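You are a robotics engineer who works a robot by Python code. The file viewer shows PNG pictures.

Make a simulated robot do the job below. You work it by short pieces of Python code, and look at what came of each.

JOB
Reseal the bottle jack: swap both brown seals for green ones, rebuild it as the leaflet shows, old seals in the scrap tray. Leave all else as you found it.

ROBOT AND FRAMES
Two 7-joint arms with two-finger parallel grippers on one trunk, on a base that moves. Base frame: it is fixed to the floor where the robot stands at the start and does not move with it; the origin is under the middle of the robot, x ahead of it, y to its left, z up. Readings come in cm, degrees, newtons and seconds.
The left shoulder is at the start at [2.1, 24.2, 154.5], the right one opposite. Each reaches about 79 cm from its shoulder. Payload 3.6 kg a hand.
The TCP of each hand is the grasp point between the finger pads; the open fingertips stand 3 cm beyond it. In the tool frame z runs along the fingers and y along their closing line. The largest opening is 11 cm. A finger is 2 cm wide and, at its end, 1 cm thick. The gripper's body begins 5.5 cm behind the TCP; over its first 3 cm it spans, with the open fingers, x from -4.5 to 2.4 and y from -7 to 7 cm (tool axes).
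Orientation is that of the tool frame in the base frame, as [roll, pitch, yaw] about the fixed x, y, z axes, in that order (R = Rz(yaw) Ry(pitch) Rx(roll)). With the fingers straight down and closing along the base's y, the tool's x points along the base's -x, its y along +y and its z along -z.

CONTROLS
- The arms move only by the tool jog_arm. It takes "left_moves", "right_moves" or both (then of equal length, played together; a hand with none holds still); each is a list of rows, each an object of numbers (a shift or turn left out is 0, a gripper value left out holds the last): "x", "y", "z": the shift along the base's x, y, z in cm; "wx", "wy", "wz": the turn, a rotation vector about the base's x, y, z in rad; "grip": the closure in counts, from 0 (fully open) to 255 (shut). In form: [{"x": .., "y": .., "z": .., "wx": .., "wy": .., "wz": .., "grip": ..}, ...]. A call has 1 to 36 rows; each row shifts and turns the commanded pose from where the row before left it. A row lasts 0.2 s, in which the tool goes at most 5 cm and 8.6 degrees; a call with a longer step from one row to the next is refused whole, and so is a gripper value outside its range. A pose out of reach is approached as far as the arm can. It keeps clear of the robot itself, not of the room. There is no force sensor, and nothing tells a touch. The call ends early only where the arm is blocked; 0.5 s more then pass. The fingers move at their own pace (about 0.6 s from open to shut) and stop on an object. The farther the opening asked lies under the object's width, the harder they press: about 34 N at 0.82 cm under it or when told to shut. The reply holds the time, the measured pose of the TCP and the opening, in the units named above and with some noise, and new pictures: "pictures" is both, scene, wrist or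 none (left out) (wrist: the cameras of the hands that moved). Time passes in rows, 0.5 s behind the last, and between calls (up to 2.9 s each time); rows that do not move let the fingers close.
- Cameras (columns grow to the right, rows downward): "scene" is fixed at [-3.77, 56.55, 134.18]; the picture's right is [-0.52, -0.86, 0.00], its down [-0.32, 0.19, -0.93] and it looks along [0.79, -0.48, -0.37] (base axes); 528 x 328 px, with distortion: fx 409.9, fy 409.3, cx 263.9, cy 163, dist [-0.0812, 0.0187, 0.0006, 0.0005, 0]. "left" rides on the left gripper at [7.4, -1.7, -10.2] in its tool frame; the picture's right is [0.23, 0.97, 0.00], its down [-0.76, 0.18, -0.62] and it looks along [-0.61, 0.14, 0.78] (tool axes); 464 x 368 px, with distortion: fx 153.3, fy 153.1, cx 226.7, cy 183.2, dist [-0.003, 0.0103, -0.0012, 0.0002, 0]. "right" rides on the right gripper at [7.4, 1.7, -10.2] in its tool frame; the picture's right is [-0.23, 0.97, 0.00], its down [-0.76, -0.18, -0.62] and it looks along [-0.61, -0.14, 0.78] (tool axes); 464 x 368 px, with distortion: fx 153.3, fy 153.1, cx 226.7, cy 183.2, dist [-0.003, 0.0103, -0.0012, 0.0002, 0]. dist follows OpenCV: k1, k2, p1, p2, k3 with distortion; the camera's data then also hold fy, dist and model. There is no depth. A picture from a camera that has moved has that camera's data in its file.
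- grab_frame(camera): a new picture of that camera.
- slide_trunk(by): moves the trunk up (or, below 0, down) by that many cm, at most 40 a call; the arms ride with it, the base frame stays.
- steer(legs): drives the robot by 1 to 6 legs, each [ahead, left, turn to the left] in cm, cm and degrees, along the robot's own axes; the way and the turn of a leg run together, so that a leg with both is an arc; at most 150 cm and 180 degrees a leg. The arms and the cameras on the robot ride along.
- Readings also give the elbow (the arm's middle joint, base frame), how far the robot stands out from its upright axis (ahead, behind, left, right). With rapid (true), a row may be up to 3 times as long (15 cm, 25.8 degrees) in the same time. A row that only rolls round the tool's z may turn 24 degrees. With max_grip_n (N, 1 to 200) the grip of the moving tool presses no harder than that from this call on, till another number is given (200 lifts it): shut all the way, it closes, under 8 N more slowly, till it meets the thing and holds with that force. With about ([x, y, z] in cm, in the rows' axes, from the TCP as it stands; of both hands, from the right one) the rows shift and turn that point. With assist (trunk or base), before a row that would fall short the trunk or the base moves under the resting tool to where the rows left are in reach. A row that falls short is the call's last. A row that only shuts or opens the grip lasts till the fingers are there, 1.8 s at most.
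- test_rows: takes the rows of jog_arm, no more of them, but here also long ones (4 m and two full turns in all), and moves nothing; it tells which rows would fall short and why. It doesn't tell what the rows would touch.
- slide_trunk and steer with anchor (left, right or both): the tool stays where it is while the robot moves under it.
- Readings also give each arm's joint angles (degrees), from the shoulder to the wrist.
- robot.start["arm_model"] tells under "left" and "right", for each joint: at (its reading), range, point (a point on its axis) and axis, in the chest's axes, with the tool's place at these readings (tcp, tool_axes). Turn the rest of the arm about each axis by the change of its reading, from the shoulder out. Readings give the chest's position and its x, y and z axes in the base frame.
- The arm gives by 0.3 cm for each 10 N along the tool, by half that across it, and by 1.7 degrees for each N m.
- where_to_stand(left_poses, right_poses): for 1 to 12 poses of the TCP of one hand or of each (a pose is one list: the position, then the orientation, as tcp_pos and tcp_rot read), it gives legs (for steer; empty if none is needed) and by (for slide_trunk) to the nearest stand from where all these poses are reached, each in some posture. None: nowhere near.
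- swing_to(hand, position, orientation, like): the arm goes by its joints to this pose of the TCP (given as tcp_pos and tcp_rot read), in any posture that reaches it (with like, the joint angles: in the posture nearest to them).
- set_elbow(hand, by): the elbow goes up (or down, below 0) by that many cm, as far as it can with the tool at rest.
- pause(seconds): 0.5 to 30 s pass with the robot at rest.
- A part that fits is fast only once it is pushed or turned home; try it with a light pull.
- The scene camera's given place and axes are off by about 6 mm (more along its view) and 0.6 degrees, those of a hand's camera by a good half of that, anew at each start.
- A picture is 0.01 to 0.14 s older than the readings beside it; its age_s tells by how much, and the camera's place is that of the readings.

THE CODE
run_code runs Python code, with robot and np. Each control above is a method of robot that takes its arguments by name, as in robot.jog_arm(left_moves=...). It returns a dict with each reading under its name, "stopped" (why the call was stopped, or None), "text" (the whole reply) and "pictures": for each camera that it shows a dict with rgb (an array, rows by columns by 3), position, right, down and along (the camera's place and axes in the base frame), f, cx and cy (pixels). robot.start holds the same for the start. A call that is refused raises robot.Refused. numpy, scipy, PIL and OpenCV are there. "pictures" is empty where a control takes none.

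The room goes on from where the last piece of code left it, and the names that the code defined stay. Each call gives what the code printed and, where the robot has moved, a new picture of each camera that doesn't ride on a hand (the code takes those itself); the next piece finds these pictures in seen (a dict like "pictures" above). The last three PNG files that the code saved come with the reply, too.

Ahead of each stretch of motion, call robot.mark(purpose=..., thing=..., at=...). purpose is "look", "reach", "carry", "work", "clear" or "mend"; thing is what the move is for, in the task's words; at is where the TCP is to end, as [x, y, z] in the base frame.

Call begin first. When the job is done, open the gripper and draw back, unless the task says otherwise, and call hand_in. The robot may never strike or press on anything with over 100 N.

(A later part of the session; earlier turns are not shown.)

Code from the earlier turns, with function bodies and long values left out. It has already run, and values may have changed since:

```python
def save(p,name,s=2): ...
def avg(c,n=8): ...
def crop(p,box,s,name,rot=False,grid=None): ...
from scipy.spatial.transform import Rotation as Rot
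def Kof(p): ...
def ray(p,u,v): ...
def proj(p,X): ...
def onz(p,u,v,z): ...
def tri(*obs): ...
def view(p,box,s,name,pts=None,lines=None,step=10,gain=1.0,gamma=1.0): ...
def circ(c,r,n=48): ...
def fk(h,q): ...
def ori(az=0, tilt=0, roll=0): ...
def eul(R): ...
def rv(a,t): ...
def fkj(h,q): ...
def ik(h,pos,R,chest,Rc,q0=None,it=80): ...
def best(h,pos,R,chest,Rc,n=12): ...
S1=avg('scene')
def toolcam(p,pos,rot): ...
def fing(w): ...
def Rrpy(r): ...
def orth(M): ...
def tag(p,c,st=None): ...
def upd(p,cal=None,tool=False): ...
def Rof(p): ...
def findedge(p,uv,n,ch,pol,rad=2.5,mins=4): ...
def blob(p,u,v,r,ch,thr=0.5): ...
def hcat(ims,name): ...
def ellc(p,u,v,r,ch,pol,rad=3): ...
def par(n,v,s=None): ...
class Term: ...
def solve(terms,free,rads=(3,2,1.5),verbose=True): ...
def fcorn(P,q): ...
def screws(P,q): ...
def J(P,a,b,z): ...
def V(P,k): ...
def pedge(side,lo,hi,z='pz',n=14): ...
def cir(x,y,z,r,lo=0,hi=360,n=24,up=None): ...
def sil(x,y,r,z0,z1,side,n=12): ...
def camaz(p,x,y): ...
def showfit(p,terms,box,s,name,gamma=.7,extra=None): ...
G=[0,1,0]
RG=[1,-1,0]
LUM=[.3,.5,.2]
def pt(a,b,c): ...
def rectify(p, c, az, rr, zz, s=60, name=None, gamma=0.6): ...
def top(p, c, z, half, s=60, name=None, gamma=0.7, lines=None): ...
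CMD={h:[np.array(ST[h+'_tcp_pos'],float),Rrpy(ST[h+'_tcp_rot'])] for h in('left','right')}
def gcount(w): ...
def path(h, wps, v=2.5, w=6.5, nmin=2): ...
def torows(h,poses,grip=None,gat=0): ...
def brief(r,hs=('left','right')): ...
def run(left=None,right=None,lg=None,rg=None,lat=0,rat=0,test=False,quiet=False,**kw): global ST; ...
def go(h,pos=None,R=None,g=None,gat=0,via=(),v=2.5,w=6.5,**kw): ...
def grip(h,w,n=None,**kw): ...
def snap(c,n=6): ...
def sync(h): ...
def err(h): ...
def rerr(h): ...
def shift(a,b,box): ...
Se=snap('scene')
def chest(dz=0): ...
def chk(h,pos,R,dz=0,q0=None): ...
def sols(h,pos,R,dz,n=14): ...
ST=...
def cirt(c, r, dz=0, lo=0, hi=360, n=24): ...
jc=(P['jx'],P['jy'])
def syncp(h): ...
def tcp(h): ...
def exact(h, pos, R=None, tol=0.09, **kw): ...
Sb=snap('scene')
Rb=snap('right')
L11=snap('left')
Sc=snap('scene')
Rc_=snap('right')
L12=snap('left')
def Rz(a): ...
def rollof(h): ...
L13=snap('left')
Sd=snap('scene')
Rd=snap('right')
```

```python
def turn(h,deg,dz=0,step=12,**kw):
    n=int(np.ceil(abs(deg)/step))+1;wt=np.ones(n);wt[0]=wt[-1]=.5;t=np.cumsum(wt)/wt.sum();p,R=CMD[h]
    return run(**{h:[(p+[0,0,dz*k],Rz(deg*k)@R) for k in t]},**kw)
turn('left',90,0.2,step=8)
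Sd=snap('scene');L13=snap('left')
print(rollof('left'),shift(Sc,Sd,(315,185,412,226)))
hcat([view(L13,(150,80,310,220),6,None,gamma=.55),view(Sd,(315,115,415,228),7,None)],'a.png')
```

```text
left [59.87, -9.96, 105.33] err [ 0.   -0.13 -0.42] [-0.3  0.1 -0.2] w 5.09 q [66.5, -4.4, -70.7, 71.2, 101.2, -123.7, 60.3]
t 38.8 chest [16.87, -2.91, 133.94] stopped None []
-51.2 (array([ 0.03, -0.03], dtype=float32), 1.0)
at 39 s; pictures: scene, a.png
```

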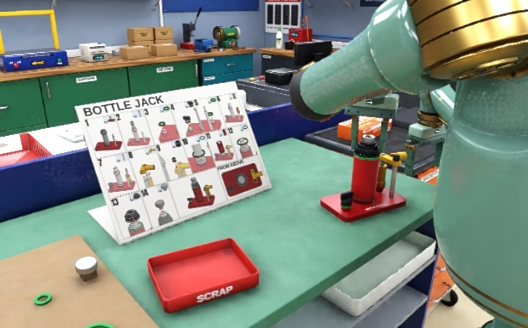

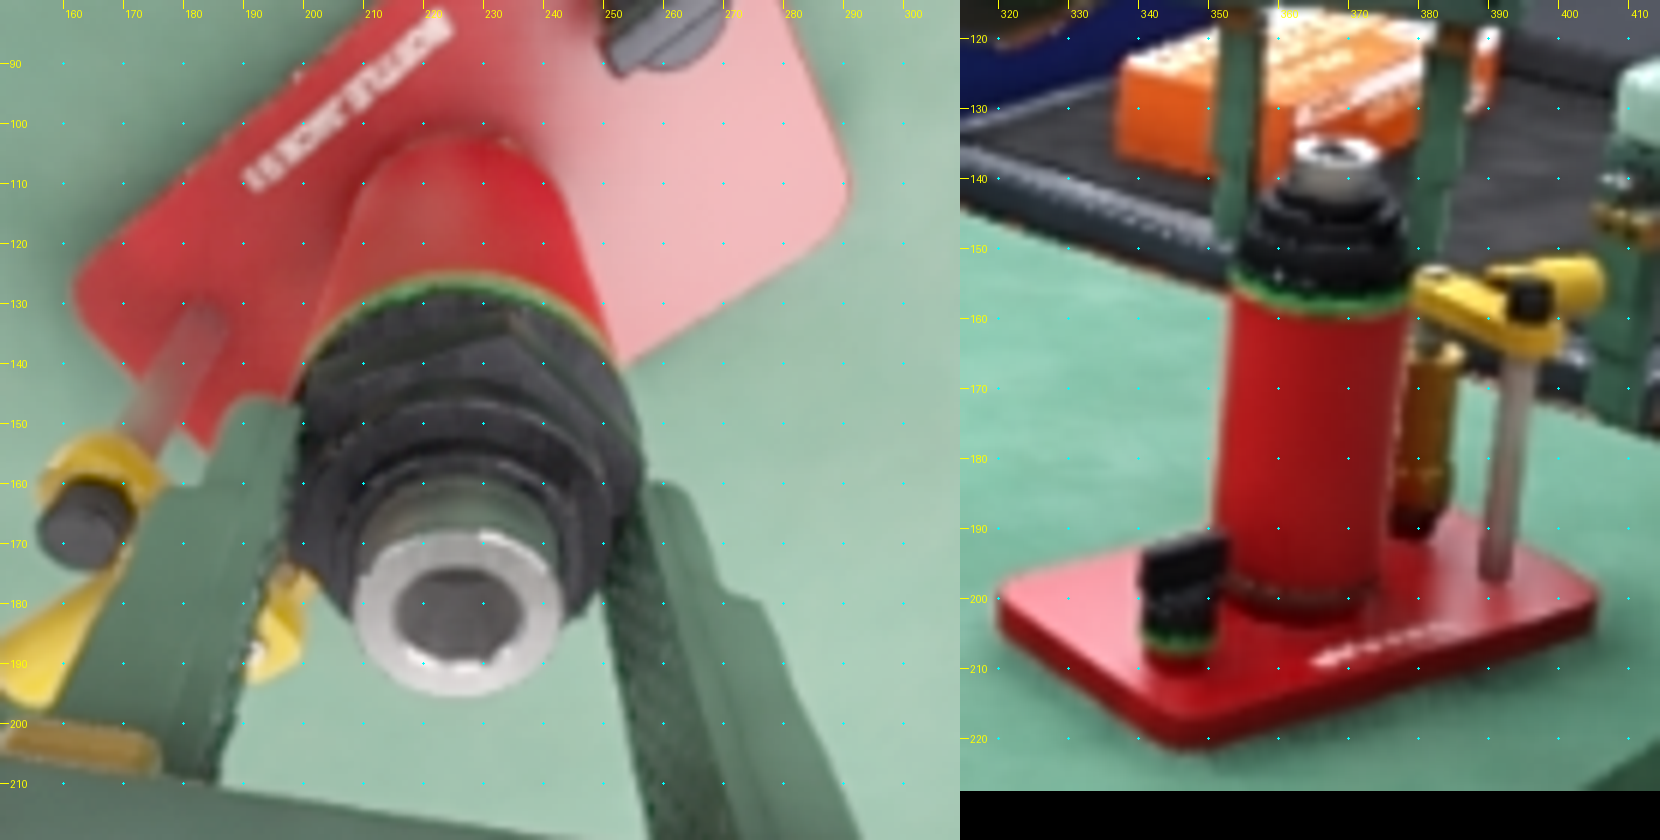

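```python
Sd=snap('scene',16)
hcat([rectify(Se,jc,camaz(S1,*jc),(-4,4),(99,107),100,gamma=.45),rectify(Sd,jc,camaz(S1,*jc),(-4,4),(99,107),100,gamma=.45)],'a.png')
for p in(Se,Sd): print(p['f32'][136:162,366:371,1].mean(1).round(0))
for p in(L11,L12,L13):
    for k,v in dict(tx=0,ty=0,tz=-.2,ux=0,uy=0,uz=4.5).items():par(k,v)
    solve([Term(p,cir('tx','ty','tz',1.39,110,250),ch=LUM,pol=0,tool=True),Term(p,cir('tx','ty','tz',1.39,-60,60),ch=LUM,pol=-1,tool=True)],['tx','ty','tz'],(2,1.5))
    q=upd(p,tool=True)
    e=findedge(p,np.array([[226,125.]]),np.array([[0,1.]]),RG,-1);e2=findedge(p,np.array([[226,129.]]),np.array([[0,1.]]),G,-1);print(e,e2)
```

```text
[109. 157. 175. 124. 118. 112.  95.  73.  34.  19.   9.  28.  21.  21.
  49.  43.  27.  22.  19.  26.  31.  48. 109.  96.  61.  31.]
[ 98. 148. 168. 124. 118. 107.  89.  63.  28.  16.  10.  28.  22.  23.
  42.  30.  22.  19.  15.  15.  24.  61. 118.  94.  56.  29.]
tx=0.09(0.03), ty=-0.06(0.01), tz=-0.34(0.05)
[[226.         125.16773262]] [[226.         127.70143022]]
tx=0.09(0.03), ty=-0.06(0.01), tz=-0.35(0.04)
[[226.         125.19301656]] [[226.         127.71838955]]
tx=-0.00(0.03), ty=-0.01(0.01), tz=-0.18(0.05)
[[226.         125.11865169]] [[226.         127.39875832]]
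at 39 s; pictures: a.png
```

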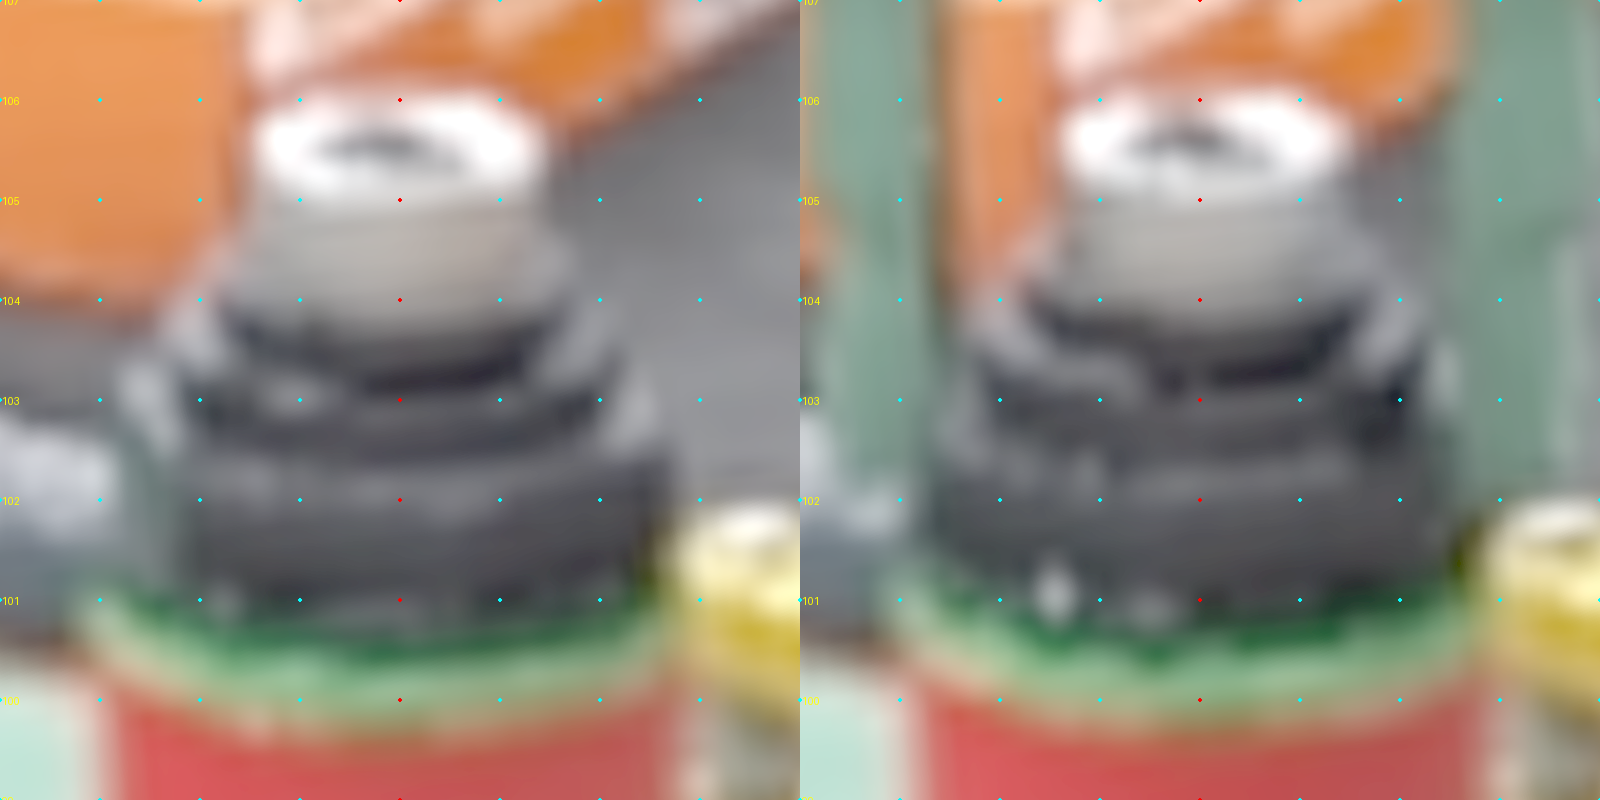

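```python
turn('left',102,0.0,step=10)
Sd=snap('scene',12);L14=snap('left')
print(rollof('left'),shift(Sc,Sd,(315,185,412,226)))
hcat([view(L14,(150,80,310,220),5,None,gamma=.55),rectify(Sd,jc,camaz(S1,*jc),(-4,4),(99,107),100,gamma=.45)],'a.png')
print(Sd['f32'][136:162,366:371,1].mean(1).round(0))
p=L14;print(findedge(p,np.array([[226,125.]]),np.array([[0,1.]]),RG,-1),findedge(p,np.array([[226,129.]]),np.array([[0,1.]]),G,-1))
```

```text
left [59.94, -9.69, 105.49] err [ 0.07  0.14 -0.26] [ 0.  -0.3 -0.4] w 5.09 q [71.8, -2.9, -78.8, 71.5, 104.5, -115.7, 160.6]
t 41.6 chest [16.97, -3.0, 134.03] stopped None []
50.59999999999998 (array([ 0.02, -0.03], dtype=float32), 1.0)
[ 99. 102. 100.  98.  96.  95.  88.  71.  70.  85.  94.  96.  96.  96.
  96.  96.  95.  90.  77.  42.  26.  66. 111.  88.  52.  28.]
[[226.         125.06952148]] [[226.         127.75675782]]
at 42 s; pictures: scene, a.png
```

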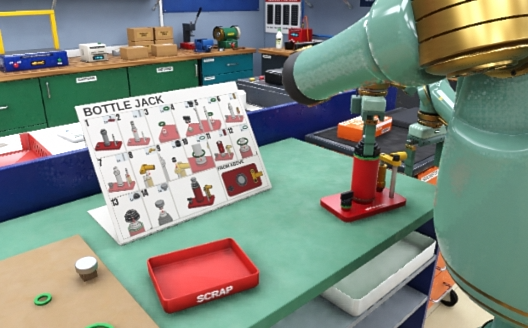

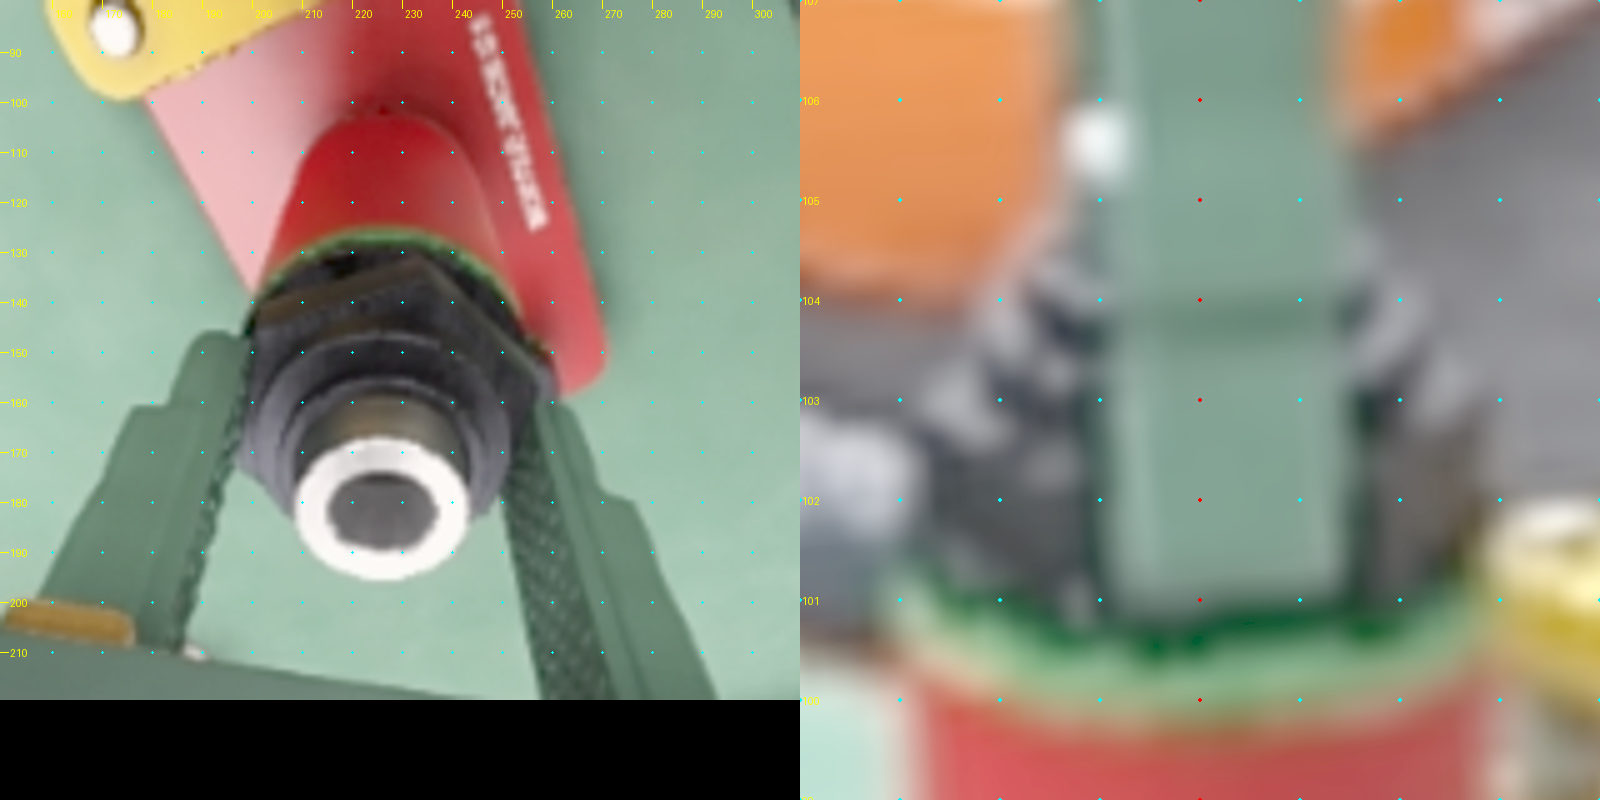

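```python
go('left',CMD['left'][0]+[0,0,0.35],None,v=.4)
Sf=snap('scene',12)
print(shift(Sd,Sf,(315,185,412,226)),shift(Sd,Sf,(348,152,382,166)))
```

```text
left [59.94, -9.69, 105.49] err [ 0.07  0.14 -0.61] [ 0.  -0.3 -0.3] w 5.09 q [71.8, -2.8, -78.8, 71.7, 104.6, -115.7, 160.8]
t 42.1 chest [17.02, -3.01, 134.02] stopped None []
(array([-0.  , -0.02], dtype=float32), 1.0) (array([-0.01, -0.03], dtype=float32), 1.0)
at 42 s; pictures: scene
```

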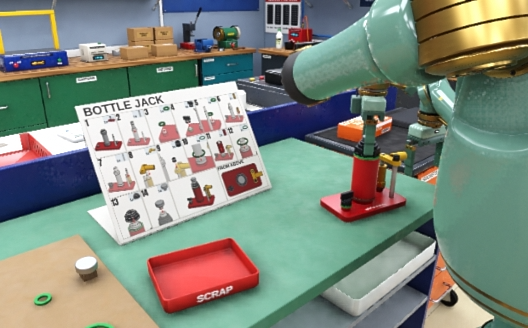

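```python
go('left',[59.87,-9.83,105.5],None,v=.6,quiet=True)
grip('left',6.7,quiet=True)
turn('left',-300,0,step=22)
print(rollof('left'))
Lx=snap('left');Sx=snap('scene',16)
hcat([view(Lx,(150,80,310,220),5,None,gamma=.55),rectify(Sx,jc,camaz(S1,*jc),(-4,4),(99,107),100,gamma=.45)],'a.png')
print(Sx['f32'][136:162,366:371,1].mean(1).round(0))
```

```text
left [59.79, -10.01, 105.45] err [-0.08 -0.18 -0.05] [ 0.1 -0.1 -0.1] w 6.7 q [58.9, -8.2, -59.1, 71.0, 95.8, -136.2, -135.2]
t 47.5 chest [16.86, -3.03, 133.99] stopped None []
110.90000000000002
[ 96. 153. 170. 117. 111. 100.  81.  46.  19.  14.  16.  20.  20.  24.
  36.  29.  23.  17.  17.  32.  32.  68. 117.  93.  55.  29.]
at 48 s; pictures: scene, a.png
```

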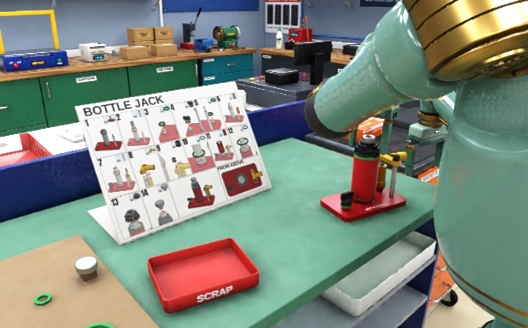

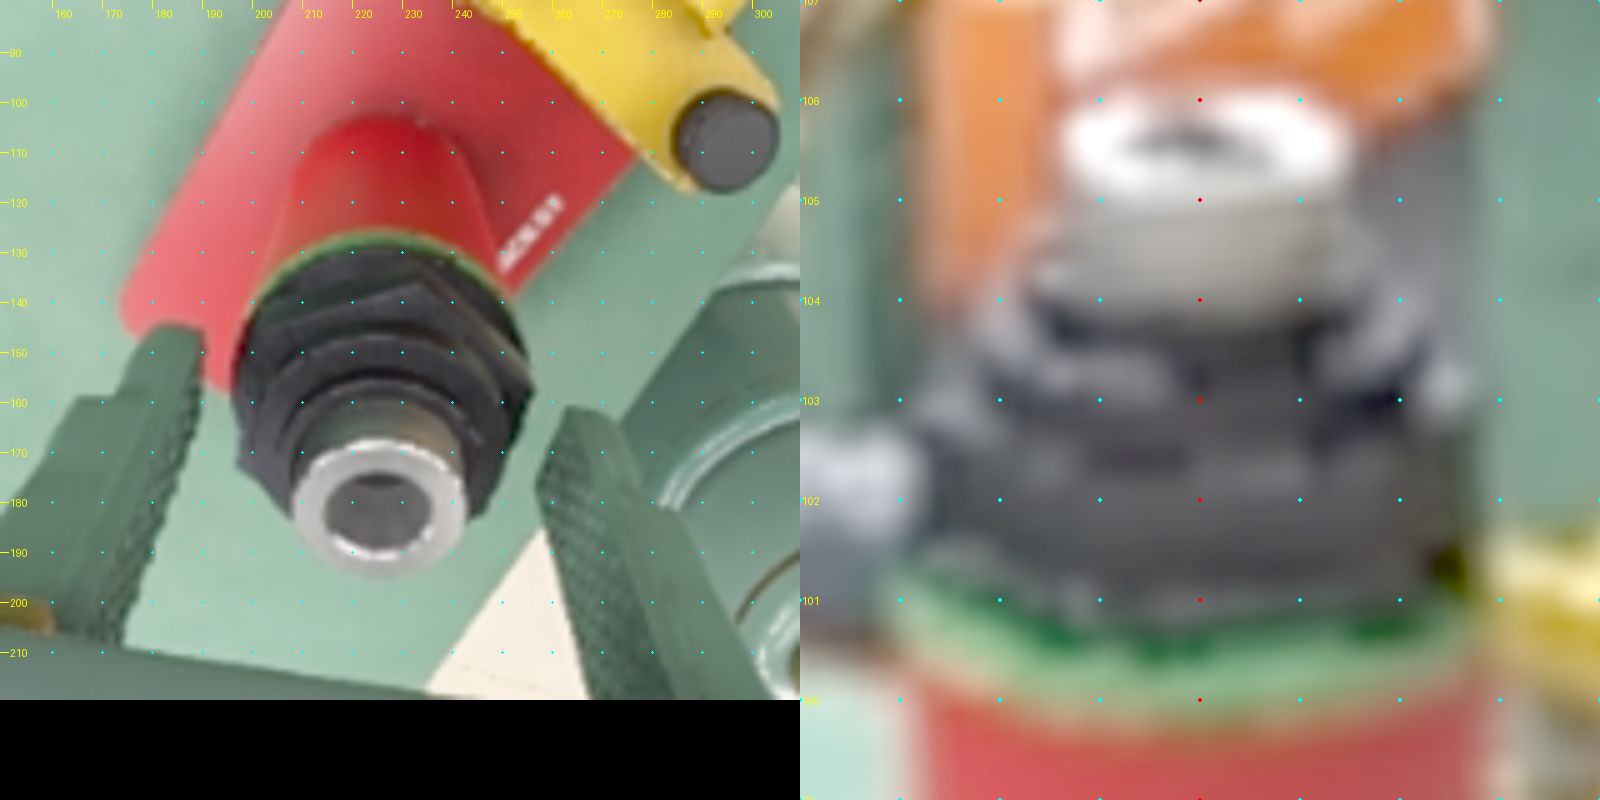

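```python
grip('left',0,30)
go('left',CMD['left'][0]+[0,0,.3],Rz(8)@CMD['left'][1],quiet=True)
turn('left',142,0.08,step=15);print(rollof('left'))
if tcp('left')[2]<CMD['left'][0][2]-0.17:
    turn('left',145,0.08,step=15);print(rollof('left'))
Lx=snap('left');Sx=snap('scene',8)
hcat([view(Lx,(150,80,310,220),5,None,gamma=.55),rectify(Sx,jc,camaz(S1,*jc),(-4,4),(99,107),100,gamma=.45)],'a.png')
```

```text
left [59.9, -9.83, 105.59] err [0.03 0.   0.09] [ 0.2 -0.  -0.1] w 5.08 q [59.0, -8.3, -59.1, 70.9, 96.0, -136.4, -135.1]
t 48.5 chest [16.86, -2.98, 133.99] stopped None []
left [59.81, -9.79, 105.52] err [-0.06  0.04 -0.36] [-0.2  0.1 -0.2] w 5.08 q [65.1, -5.0, -68.3, 71.5, 100.7, -126.6, 13.5]
t 52.0 chest [16.89, -3.01, 134.04] stopped None []
-99.20000000000002
left [59.86, -9.88, 105.68] err [-0.01 -0.05 -0.28] [ 0.  -0.3 -0. ] w 5.08 q [74.3, -2.6, -81.7, 71.7, 106.7, -113.3, 155.6]
t 54.5 chest [16.93, -3.01, 133.84] stopped None []
45.999999999999986
at 54 s; pictures: scene, a.png
```

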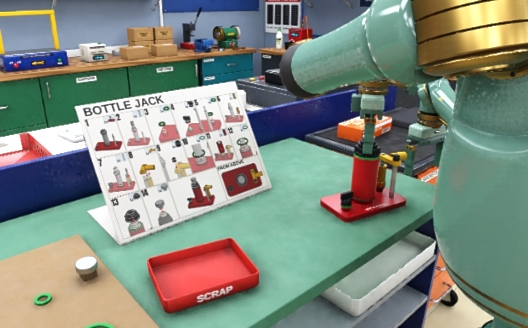

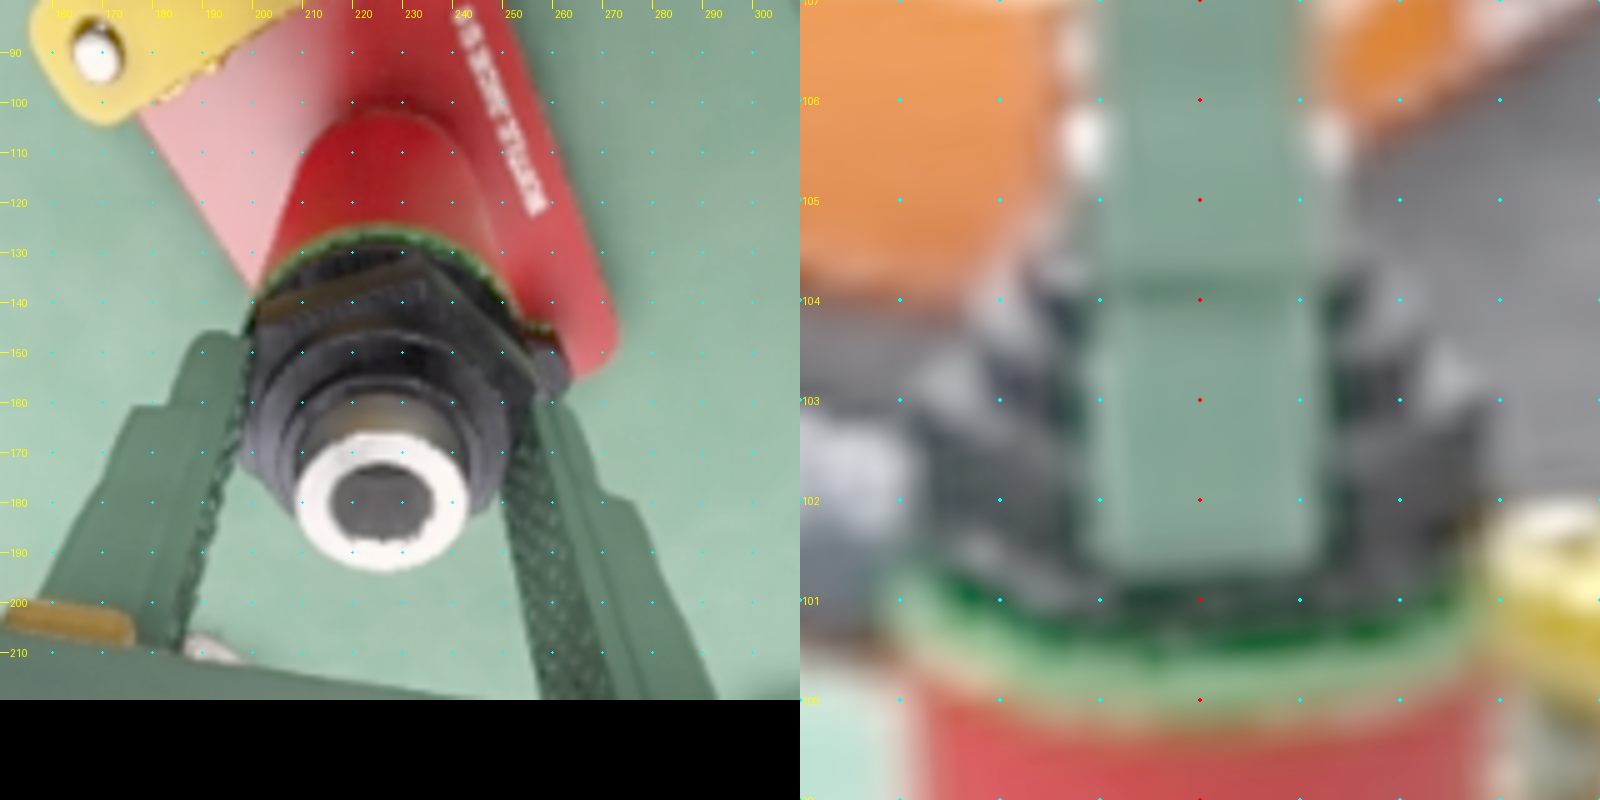

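```python
z0=tcp('left')[2]
go('left',CMD['left'][0]+[0,0,0.3],None,v=.4)
NUTTURN=500
if tcp('left')[2]-z0<0.12:
    go('left',[59.87,-9.83,z0],None,v=.6,quiet=True)
    grip('left',6.7,quiet=True)
    turn('left',-300,0,step=22,quiet=True)
    grip('left',0,30)
    go('left',CMD['left'][0]+[0,0,.35],Rz(8)@CMD['left'][1],quiet=True)
    for k in range(3):
        turn('left',97,0.05,step=15);NUTTURN+=97+8*(k==0);print(NUTTURN,rollof('left'))
        if tcp('left')[2]>CMD['left'][0][2]-0.2: break
Lx=snap('left');Sx=snap('scene',8)
hcat([view(Lx,(150,80,310,220),5,None,gamma=.55),rectify(Sx,jc,camaz(S1,*jc),(-4,4),(99,107),100,gamma=.45)],'a.png')
```

```text
left [59.86, -9.88, 105.69] err [-0.01 -0.05 -0.57] [ 0.  -0.3 -0. ] w 5.08 q [74.4, -2.5, -81.7, 71.9, 106.8, -113.3, 155.8]
t 55.0 chest [16.98, -3.03, 133.83] stopped None []
left [59.9, -9.88, 105.87] err [ 0.03 -0.05  0.19] [ 0.2 -0.1 -0.2] w 5.1 q [58.9, -8.3, -58.6, 71.5, 96.4, -137.6, -139.3]
t 60.9 chest [16.8, -2.97, 133.99] stopped None []
left [59.9, -9.92, 105.92] err [ 0.03 -0.09 -0.16] [ 0.1  0.3 -0. ] w 5.1 q [63.4, -5.9, -65.4, 71.3, 99.9, -130.2, -35.6]
t 63.7 chest [16.94, -3.0, 133.99] stopped None []
605 -149.0
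at 64 s; pictures: scene, a.png
```

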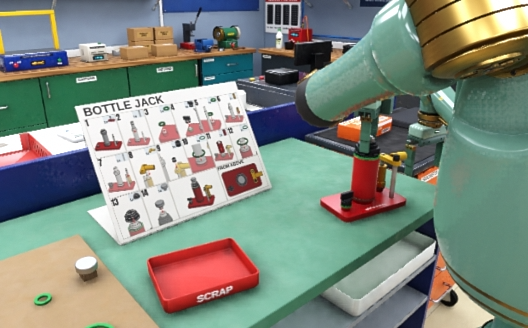

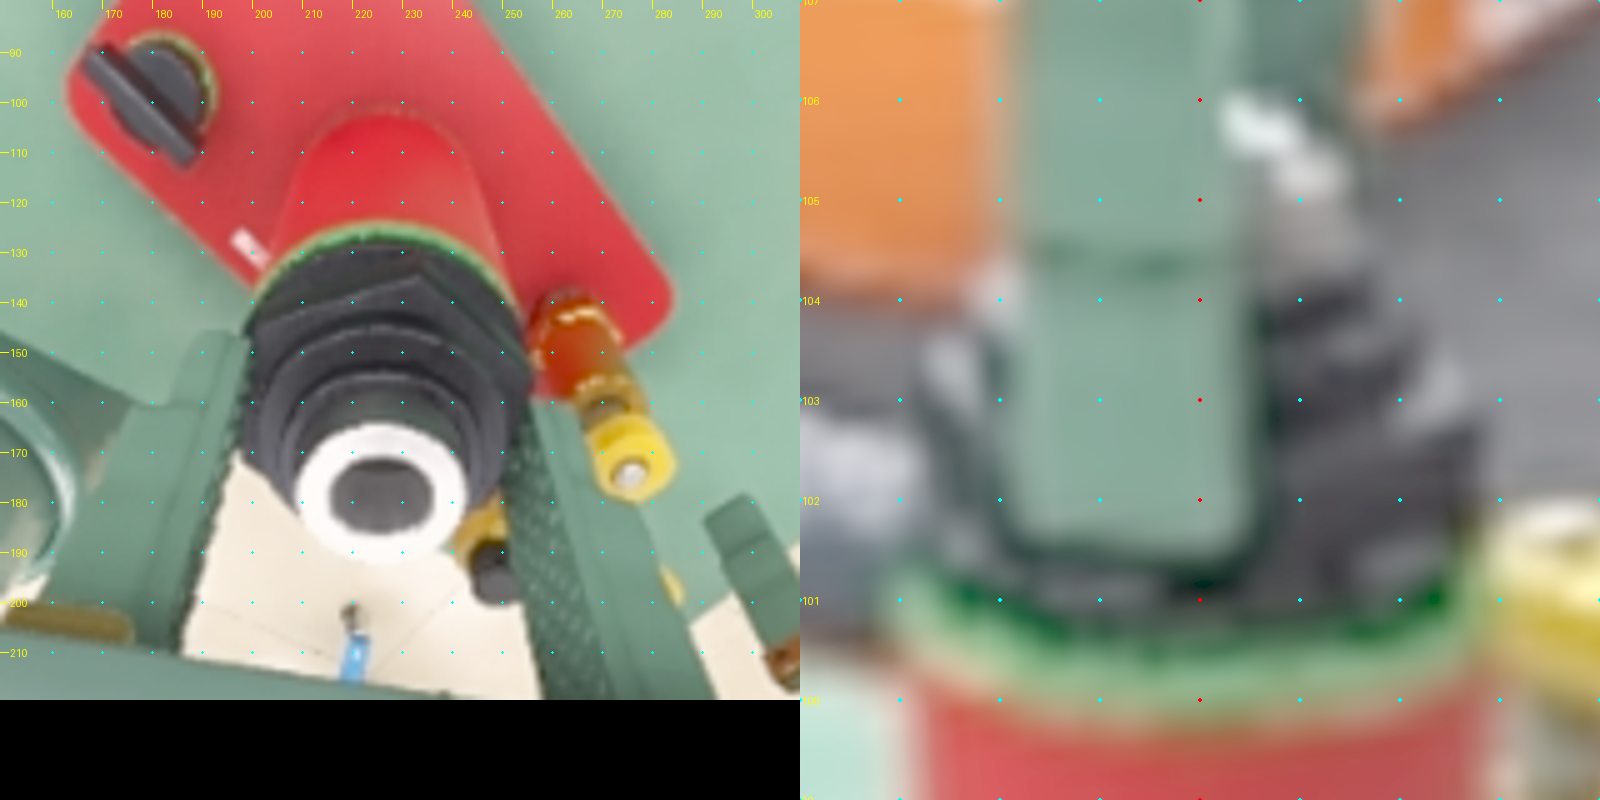

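```python
z0=tcp('left')[2]
go('left',CMD['left'][0]+[0,0,0.35],None,v=.4)
if tcp('left')[2]-z0<0.12:
    for k in range(2):
        turn('left',98,0.03,step=15);NUTTURN+=98;print(NUTTURN,rollof('left'))
        if tcp('left')[2]>CMD['left'][0][2]-0.25: break
Lx=snap('left');Sx=snap('scene',8)
hcat([view(Lx,(150,80,310,220),5,None,gamma=.55),rectify(Sx,jc,camaz(S1,*jc),(-4,4),(99,107),100,gamma=.45)],'a.png')
```

```text
left [59.9, -9.92, 105.92] err [ 0.03 -0.09 -0.51] [ 0.1  0.3 -0. ] w 5.1 q [63.4, -5.9, -65.5, 71.5, 100.1, -130.3, -35.5]
t 64.3 chest [16.99, -3.02, 133.98] stopped None []
left [59.82, -9.91, 106.0] err [-0.05 -0.08 -0.46] [-0.2  0.1 -0.2] w 5.1 q [69.7, -3.5, -74.5, 71.9, 104.1, -120.6, 60.4]
t 66.3 chest [16.97, -2.93, 133.8] stopped None []
703 -51.199999999999996
left [59.81, -9.88, 106.04] err [-0.06 -0.05 -0.45] [ 0.  -0.3 -0.4] w 5.1 q [76.0, -2.3, -84.0, 71.8, 107.9, -110.8, 155.8]
t 68.2 chest [16.98, -2.99, 134.18] stopped None []
801 46.600000000000016
at 68 s; pictures: scene, a.png
```

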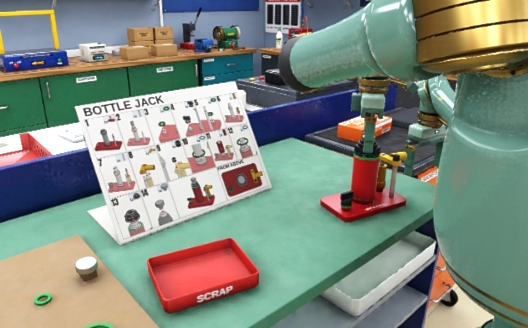

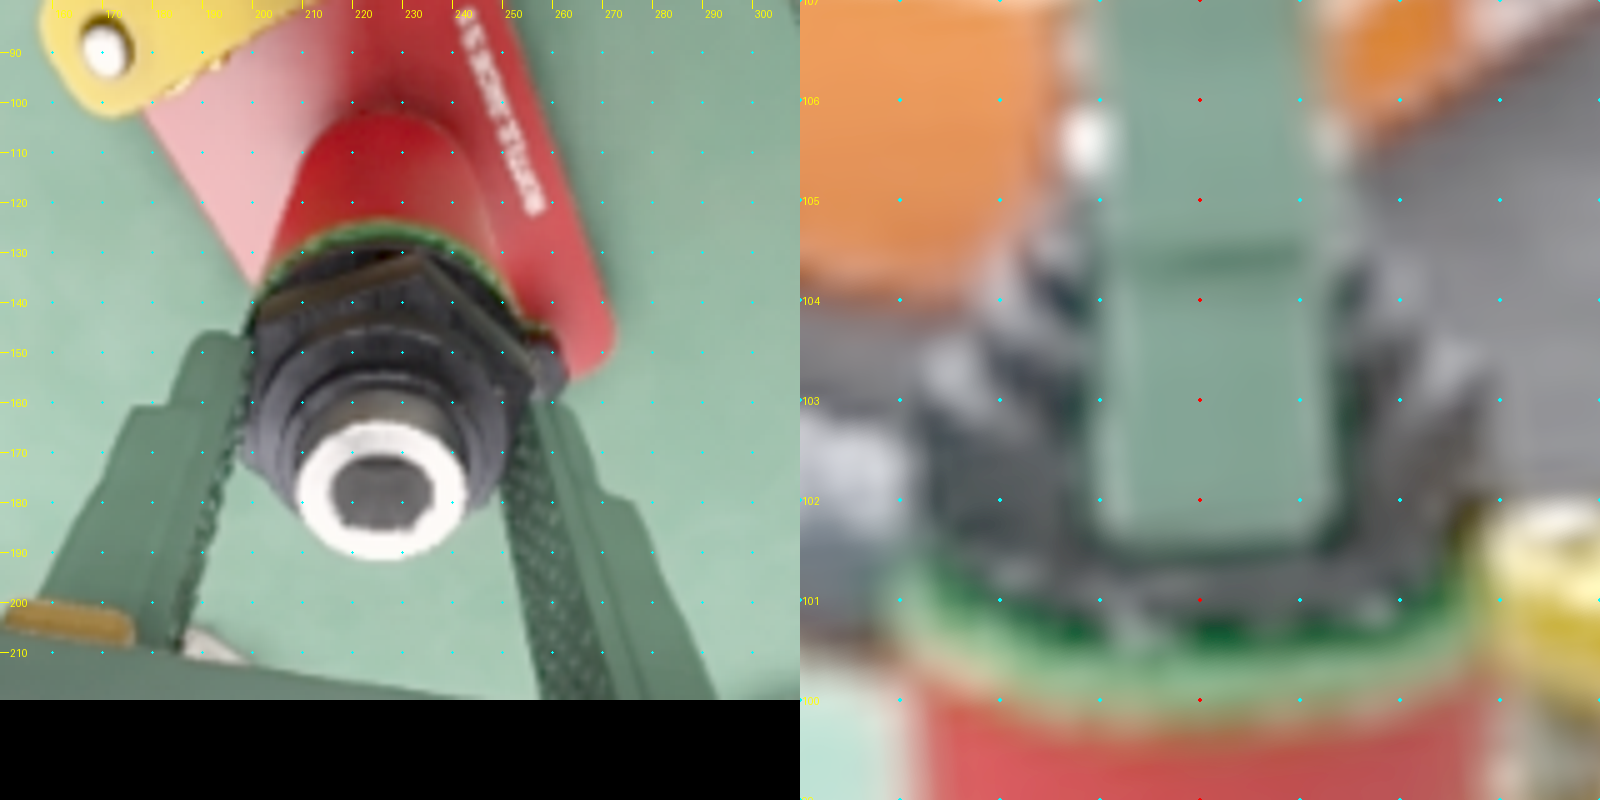

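```python
def recycle(h,c,z,wopen,force,back=-300):
    go(h,[c[0],c[1],z],None,v=.6,quiet=True)
    grip(h,wopen,quiet=True)
    turn(h,back,0,step=22,quiet=True)
    grip(h,0,force)
go('left',[*jc,106.0],None,v=.6,quiet=True)
grip('left',6.7,quiet=True)
turn('left',-300,-0.2,step=22,quiet=True)
grip('left',0,30)
z0=tcp('left')[2];free=False
for k in range(2):
    turn('left',150,(z0+0.55-CMD['left'][0][2]) if k==0 else 0.08,step=15);NUTTURN+=150;print(NUTTURN,rollof('left'))
    if tcp('left')[2]>CMD['left'][0][2]-0.25: free=True;break
print(free)
Lx=snap('left');Sx=snap('scene',8)
hcat([view(Lx,(150,80,310,220),5,None,gamma=.55),rectify(Sx,jc,camaz(S1,*jc),(-4,4),(99,107),100,gamma=.45)],'a.png')
```

```text
left [59.77, -9.8, 105.89] err [-0.1   0.03  0.09] [ 0.2 -0.  -0.1] w 5.08 q [59.7, -7.9, -59.7, 71.4, 97.1, -136.5, -138.4]
t 74.6 chest [16.87, -3.06, 133.9] stopped None []
left [59.93, -9.82, 105.93] err [ 0.06  0.01 -0.51] [-0.1  0.1  0.1] w 5.05 q [67.2, -4.2, -70.9, 72.1, 102.6, -124.5, 9.7]
t 77.2 chest [17.06, -3.12, 133.86] stopped None []
951 -102.9
left [59.81, -9.73, 106.06] err [-0.06  0.1  -0.46] [ 0.2 -0.2 -0.1] w 5.05 q [77.9, -2.2, -86.1, 72.0, 109.4, -109.0, 155.8]
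t 79.7 chest [17.05, -3.04, 133.93] stopped None []
1101 46.900000000000006
False
at 80 s; pictures: scene, a.png
```

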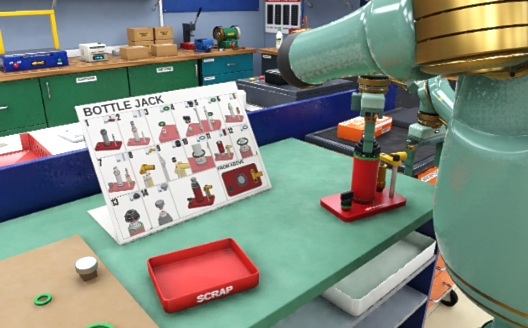

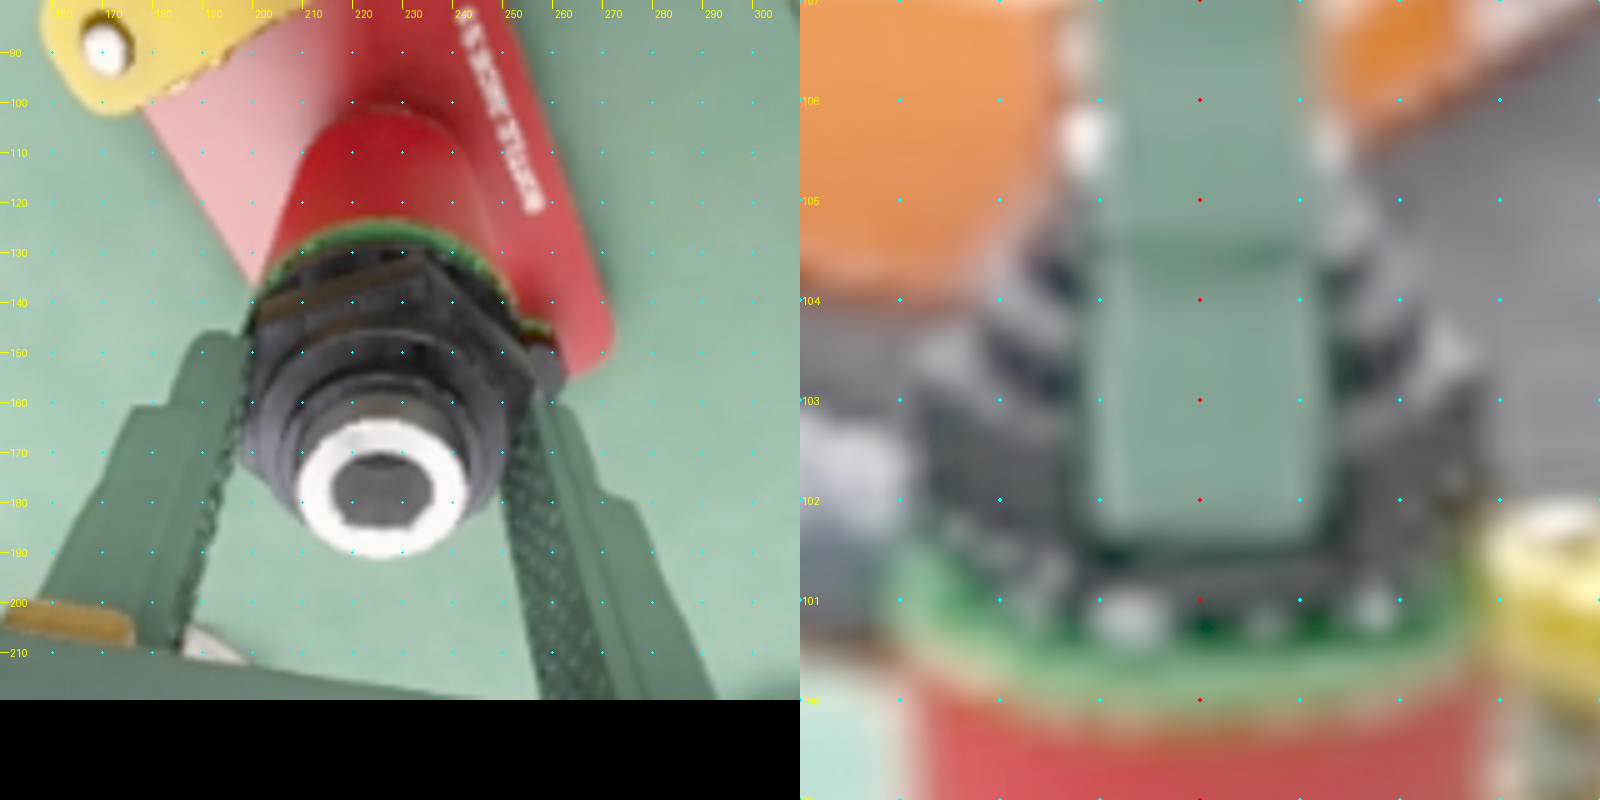

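```python
def unscrew_cycle(h,c,wopen,force,span=300,pitch=.2,pull=.47):
    z=tcp(h)[2]
    go(h,[c[0],c[1],z-0.03],None,v=.6,quiet=True)
    grip(h,wopen,quiet=True)
    turn(h,-span,-0.05,step=22,quiet=True)
    grip(h,0,force,quiet=True)
    z0=tcp(h)[2];done=0
    for k in range(2):
        turn(h,span/2,(z0+pull+pitch*span/720-CMD[h][0][2]) if k==0 else pitch*span/720,step=15,quiet=True);done+=span/2
        print('z0',z0,'z',tcp(h),'cmd',CMD[h][0][2].round(2),'roll',round(rollof(h),1),ST[h+'_joint angles'])
        if tcp(h)[2]>CMD[h][0][2]-0.25: return True,done
    return False,done
for i in range(2):
    free,d=unscrew_cycle('left',jc,6.7,30);NUTTURN+=d;print(free,NUTTURN)
    if free:break
Lx=snap('left');Sx=snap('scene',8)
hcat([view(Lx,(150,80,310,220),5,None,gamma=.55),rectify(Sx,jc,camaz(S1,*jc),(-4,4),(99,107),100,gamma=.45)],'a.png')
```

```text
z0 106.09 z [ 59.82  -9.96 106.21] cmd 106.64 roll -103.2 [68.3, -3.9, -72.5, 72.0, 103.2, -122.7, 9.1]
z0 106.09 z [ 59.99  -9.8  106.35] cmd 106.73 roll 47.1 [79.4, -2.1, -88.0, 72.0, 110.6, -107.3, 155.4]
False 1401.0
z0 106.4 z [ 59.78  -9.84 107.1 ] cmd 106.95 roll -102.9 [70.4, -3.4, -73.5, 72.8, 105.7, -123.1, 10.6]
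True 1551.0
at 99 s; pictures: scene, a.png
```

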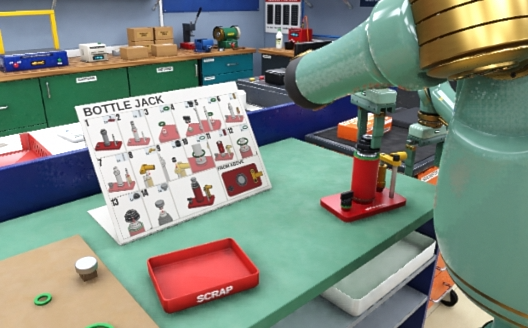

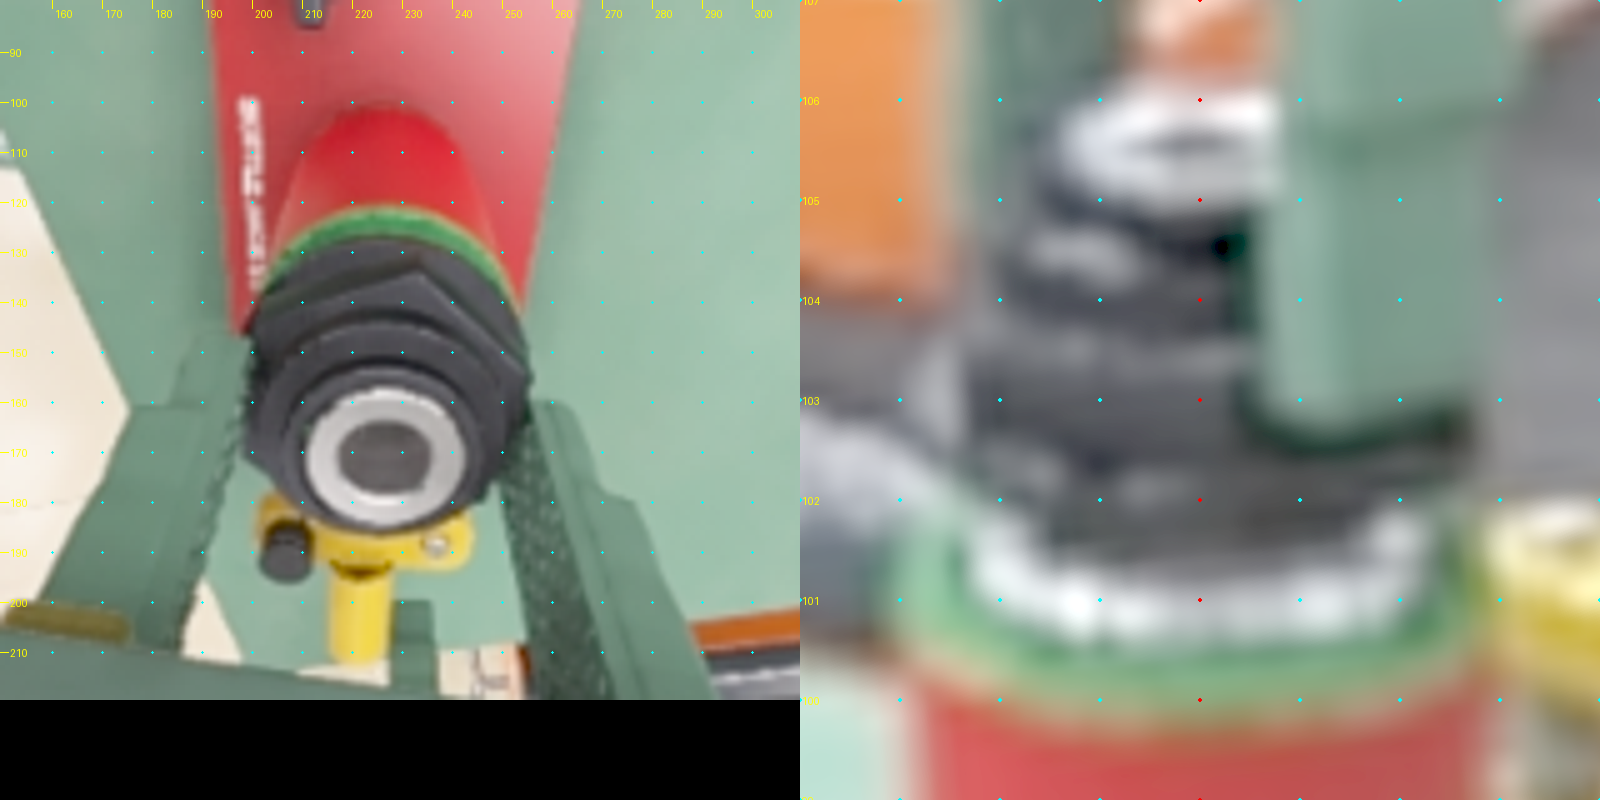

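```python
robot.mark(purpose='carry',thing='top nut',at=[54,13,92.5])
go('left',[59.93,-9.83,111.3],None,v=1.2)
Lx=snap('left');Sn=snap('scene',12)
hcat([view(Lx,(150,80,310,220),5,None,gamma=.55),rectify(Sn,jc,camaz(S1,*jc),(-4,4),(99,111),75,gamma=.55)],'a.png')
```

```text
left [59.78, -9.77, 111.42] err [-0.15  0.06  0.12] [-0.  -0.1 -0.1] w 5.09 q [76.1, -3.2, -73.5, 74.4, 113.8, -126.8, 15.0]
t 100.7 chest [16.91, -2.91, 133.83] stopped None []
at 101 s; pictures: scene, a.png
```

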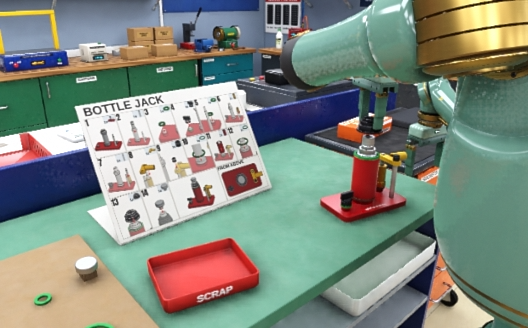

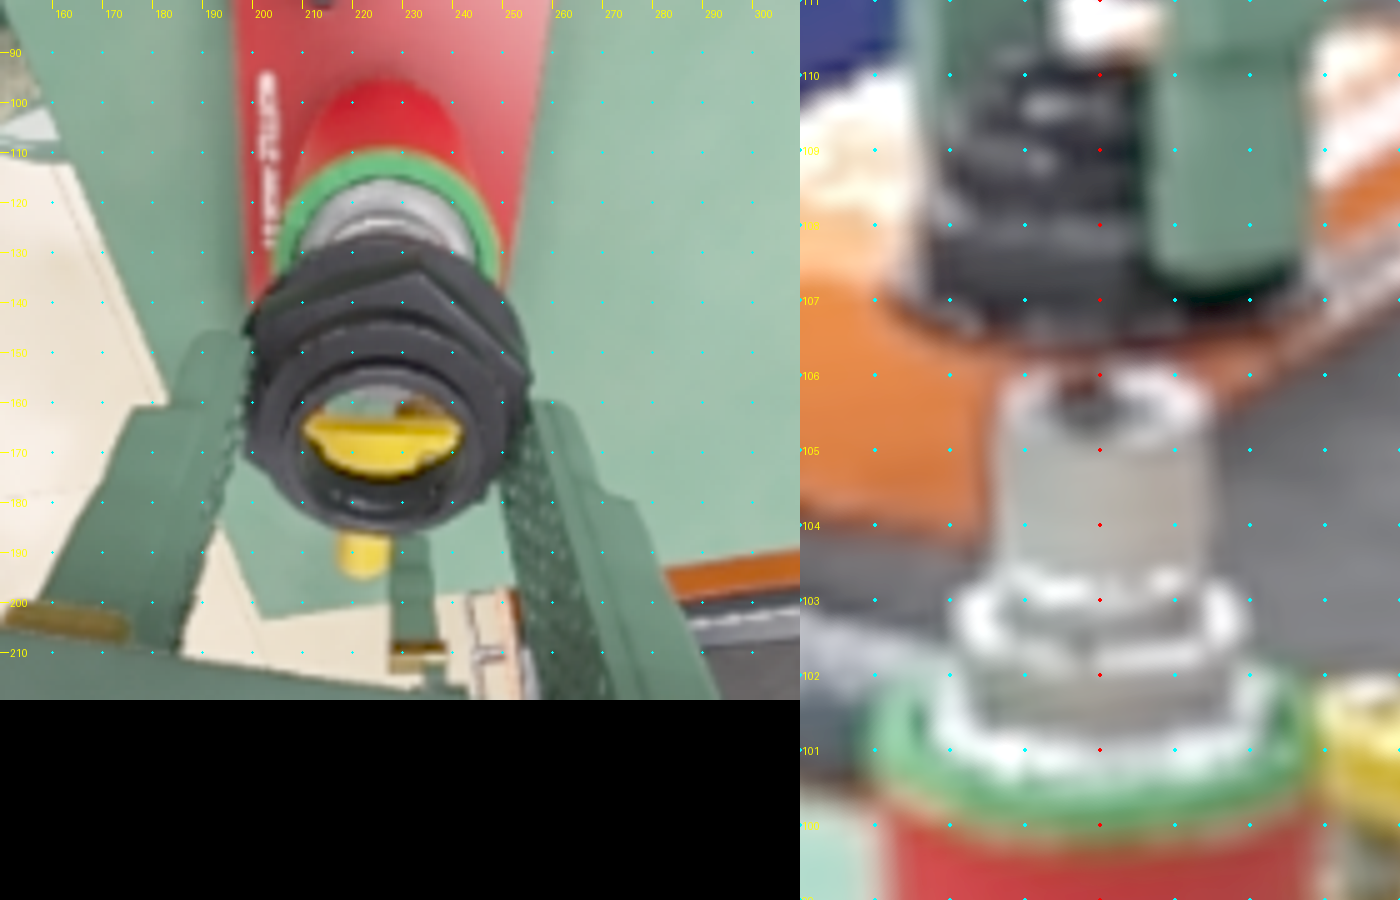

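```python
Lnut=Lx
go('left',[54,13,93.2],ori(0,0,-90),via=[([59,-3,111],None),([55,11,99],ori(0,0,-90))],v=3.5)
syncp('left')
go('left',[54,13,92.3],None,v=.5)
Sx=snap('scene');Lx=snap('left')
hcat([view(Lx,(150,80,310,220),5,None,gamma=.55),rectify(Sx,(54,13),camaz(S1,54,13),(-5,5),(85,95),75,gamma=.55)],'a.png')
```

```text
left [54.1, 12.94, 93.55] err [ 0.1  -0.06  0.35] [-0.2  0.1 -0.2] w 5.09 q [45.8, 35.7, -69.4, 103.3, 87.0, -108.0, 5.4]
t 104.1 chest [16.8, -2.99, 133.95] stopped None []
left [53.96, 12.96, 92.14] err [-0.04 -0.04 -0.16] [-0.2  0.1 -0.2] w 5.09 q [44.4, 35.2, -69.5, 101.7, 84.6, -106.0, 3.5]
t 105.2 chest [16.8, -3.0, 133.95] stopped None []
at 105 s; pictures: scene, a.png
```

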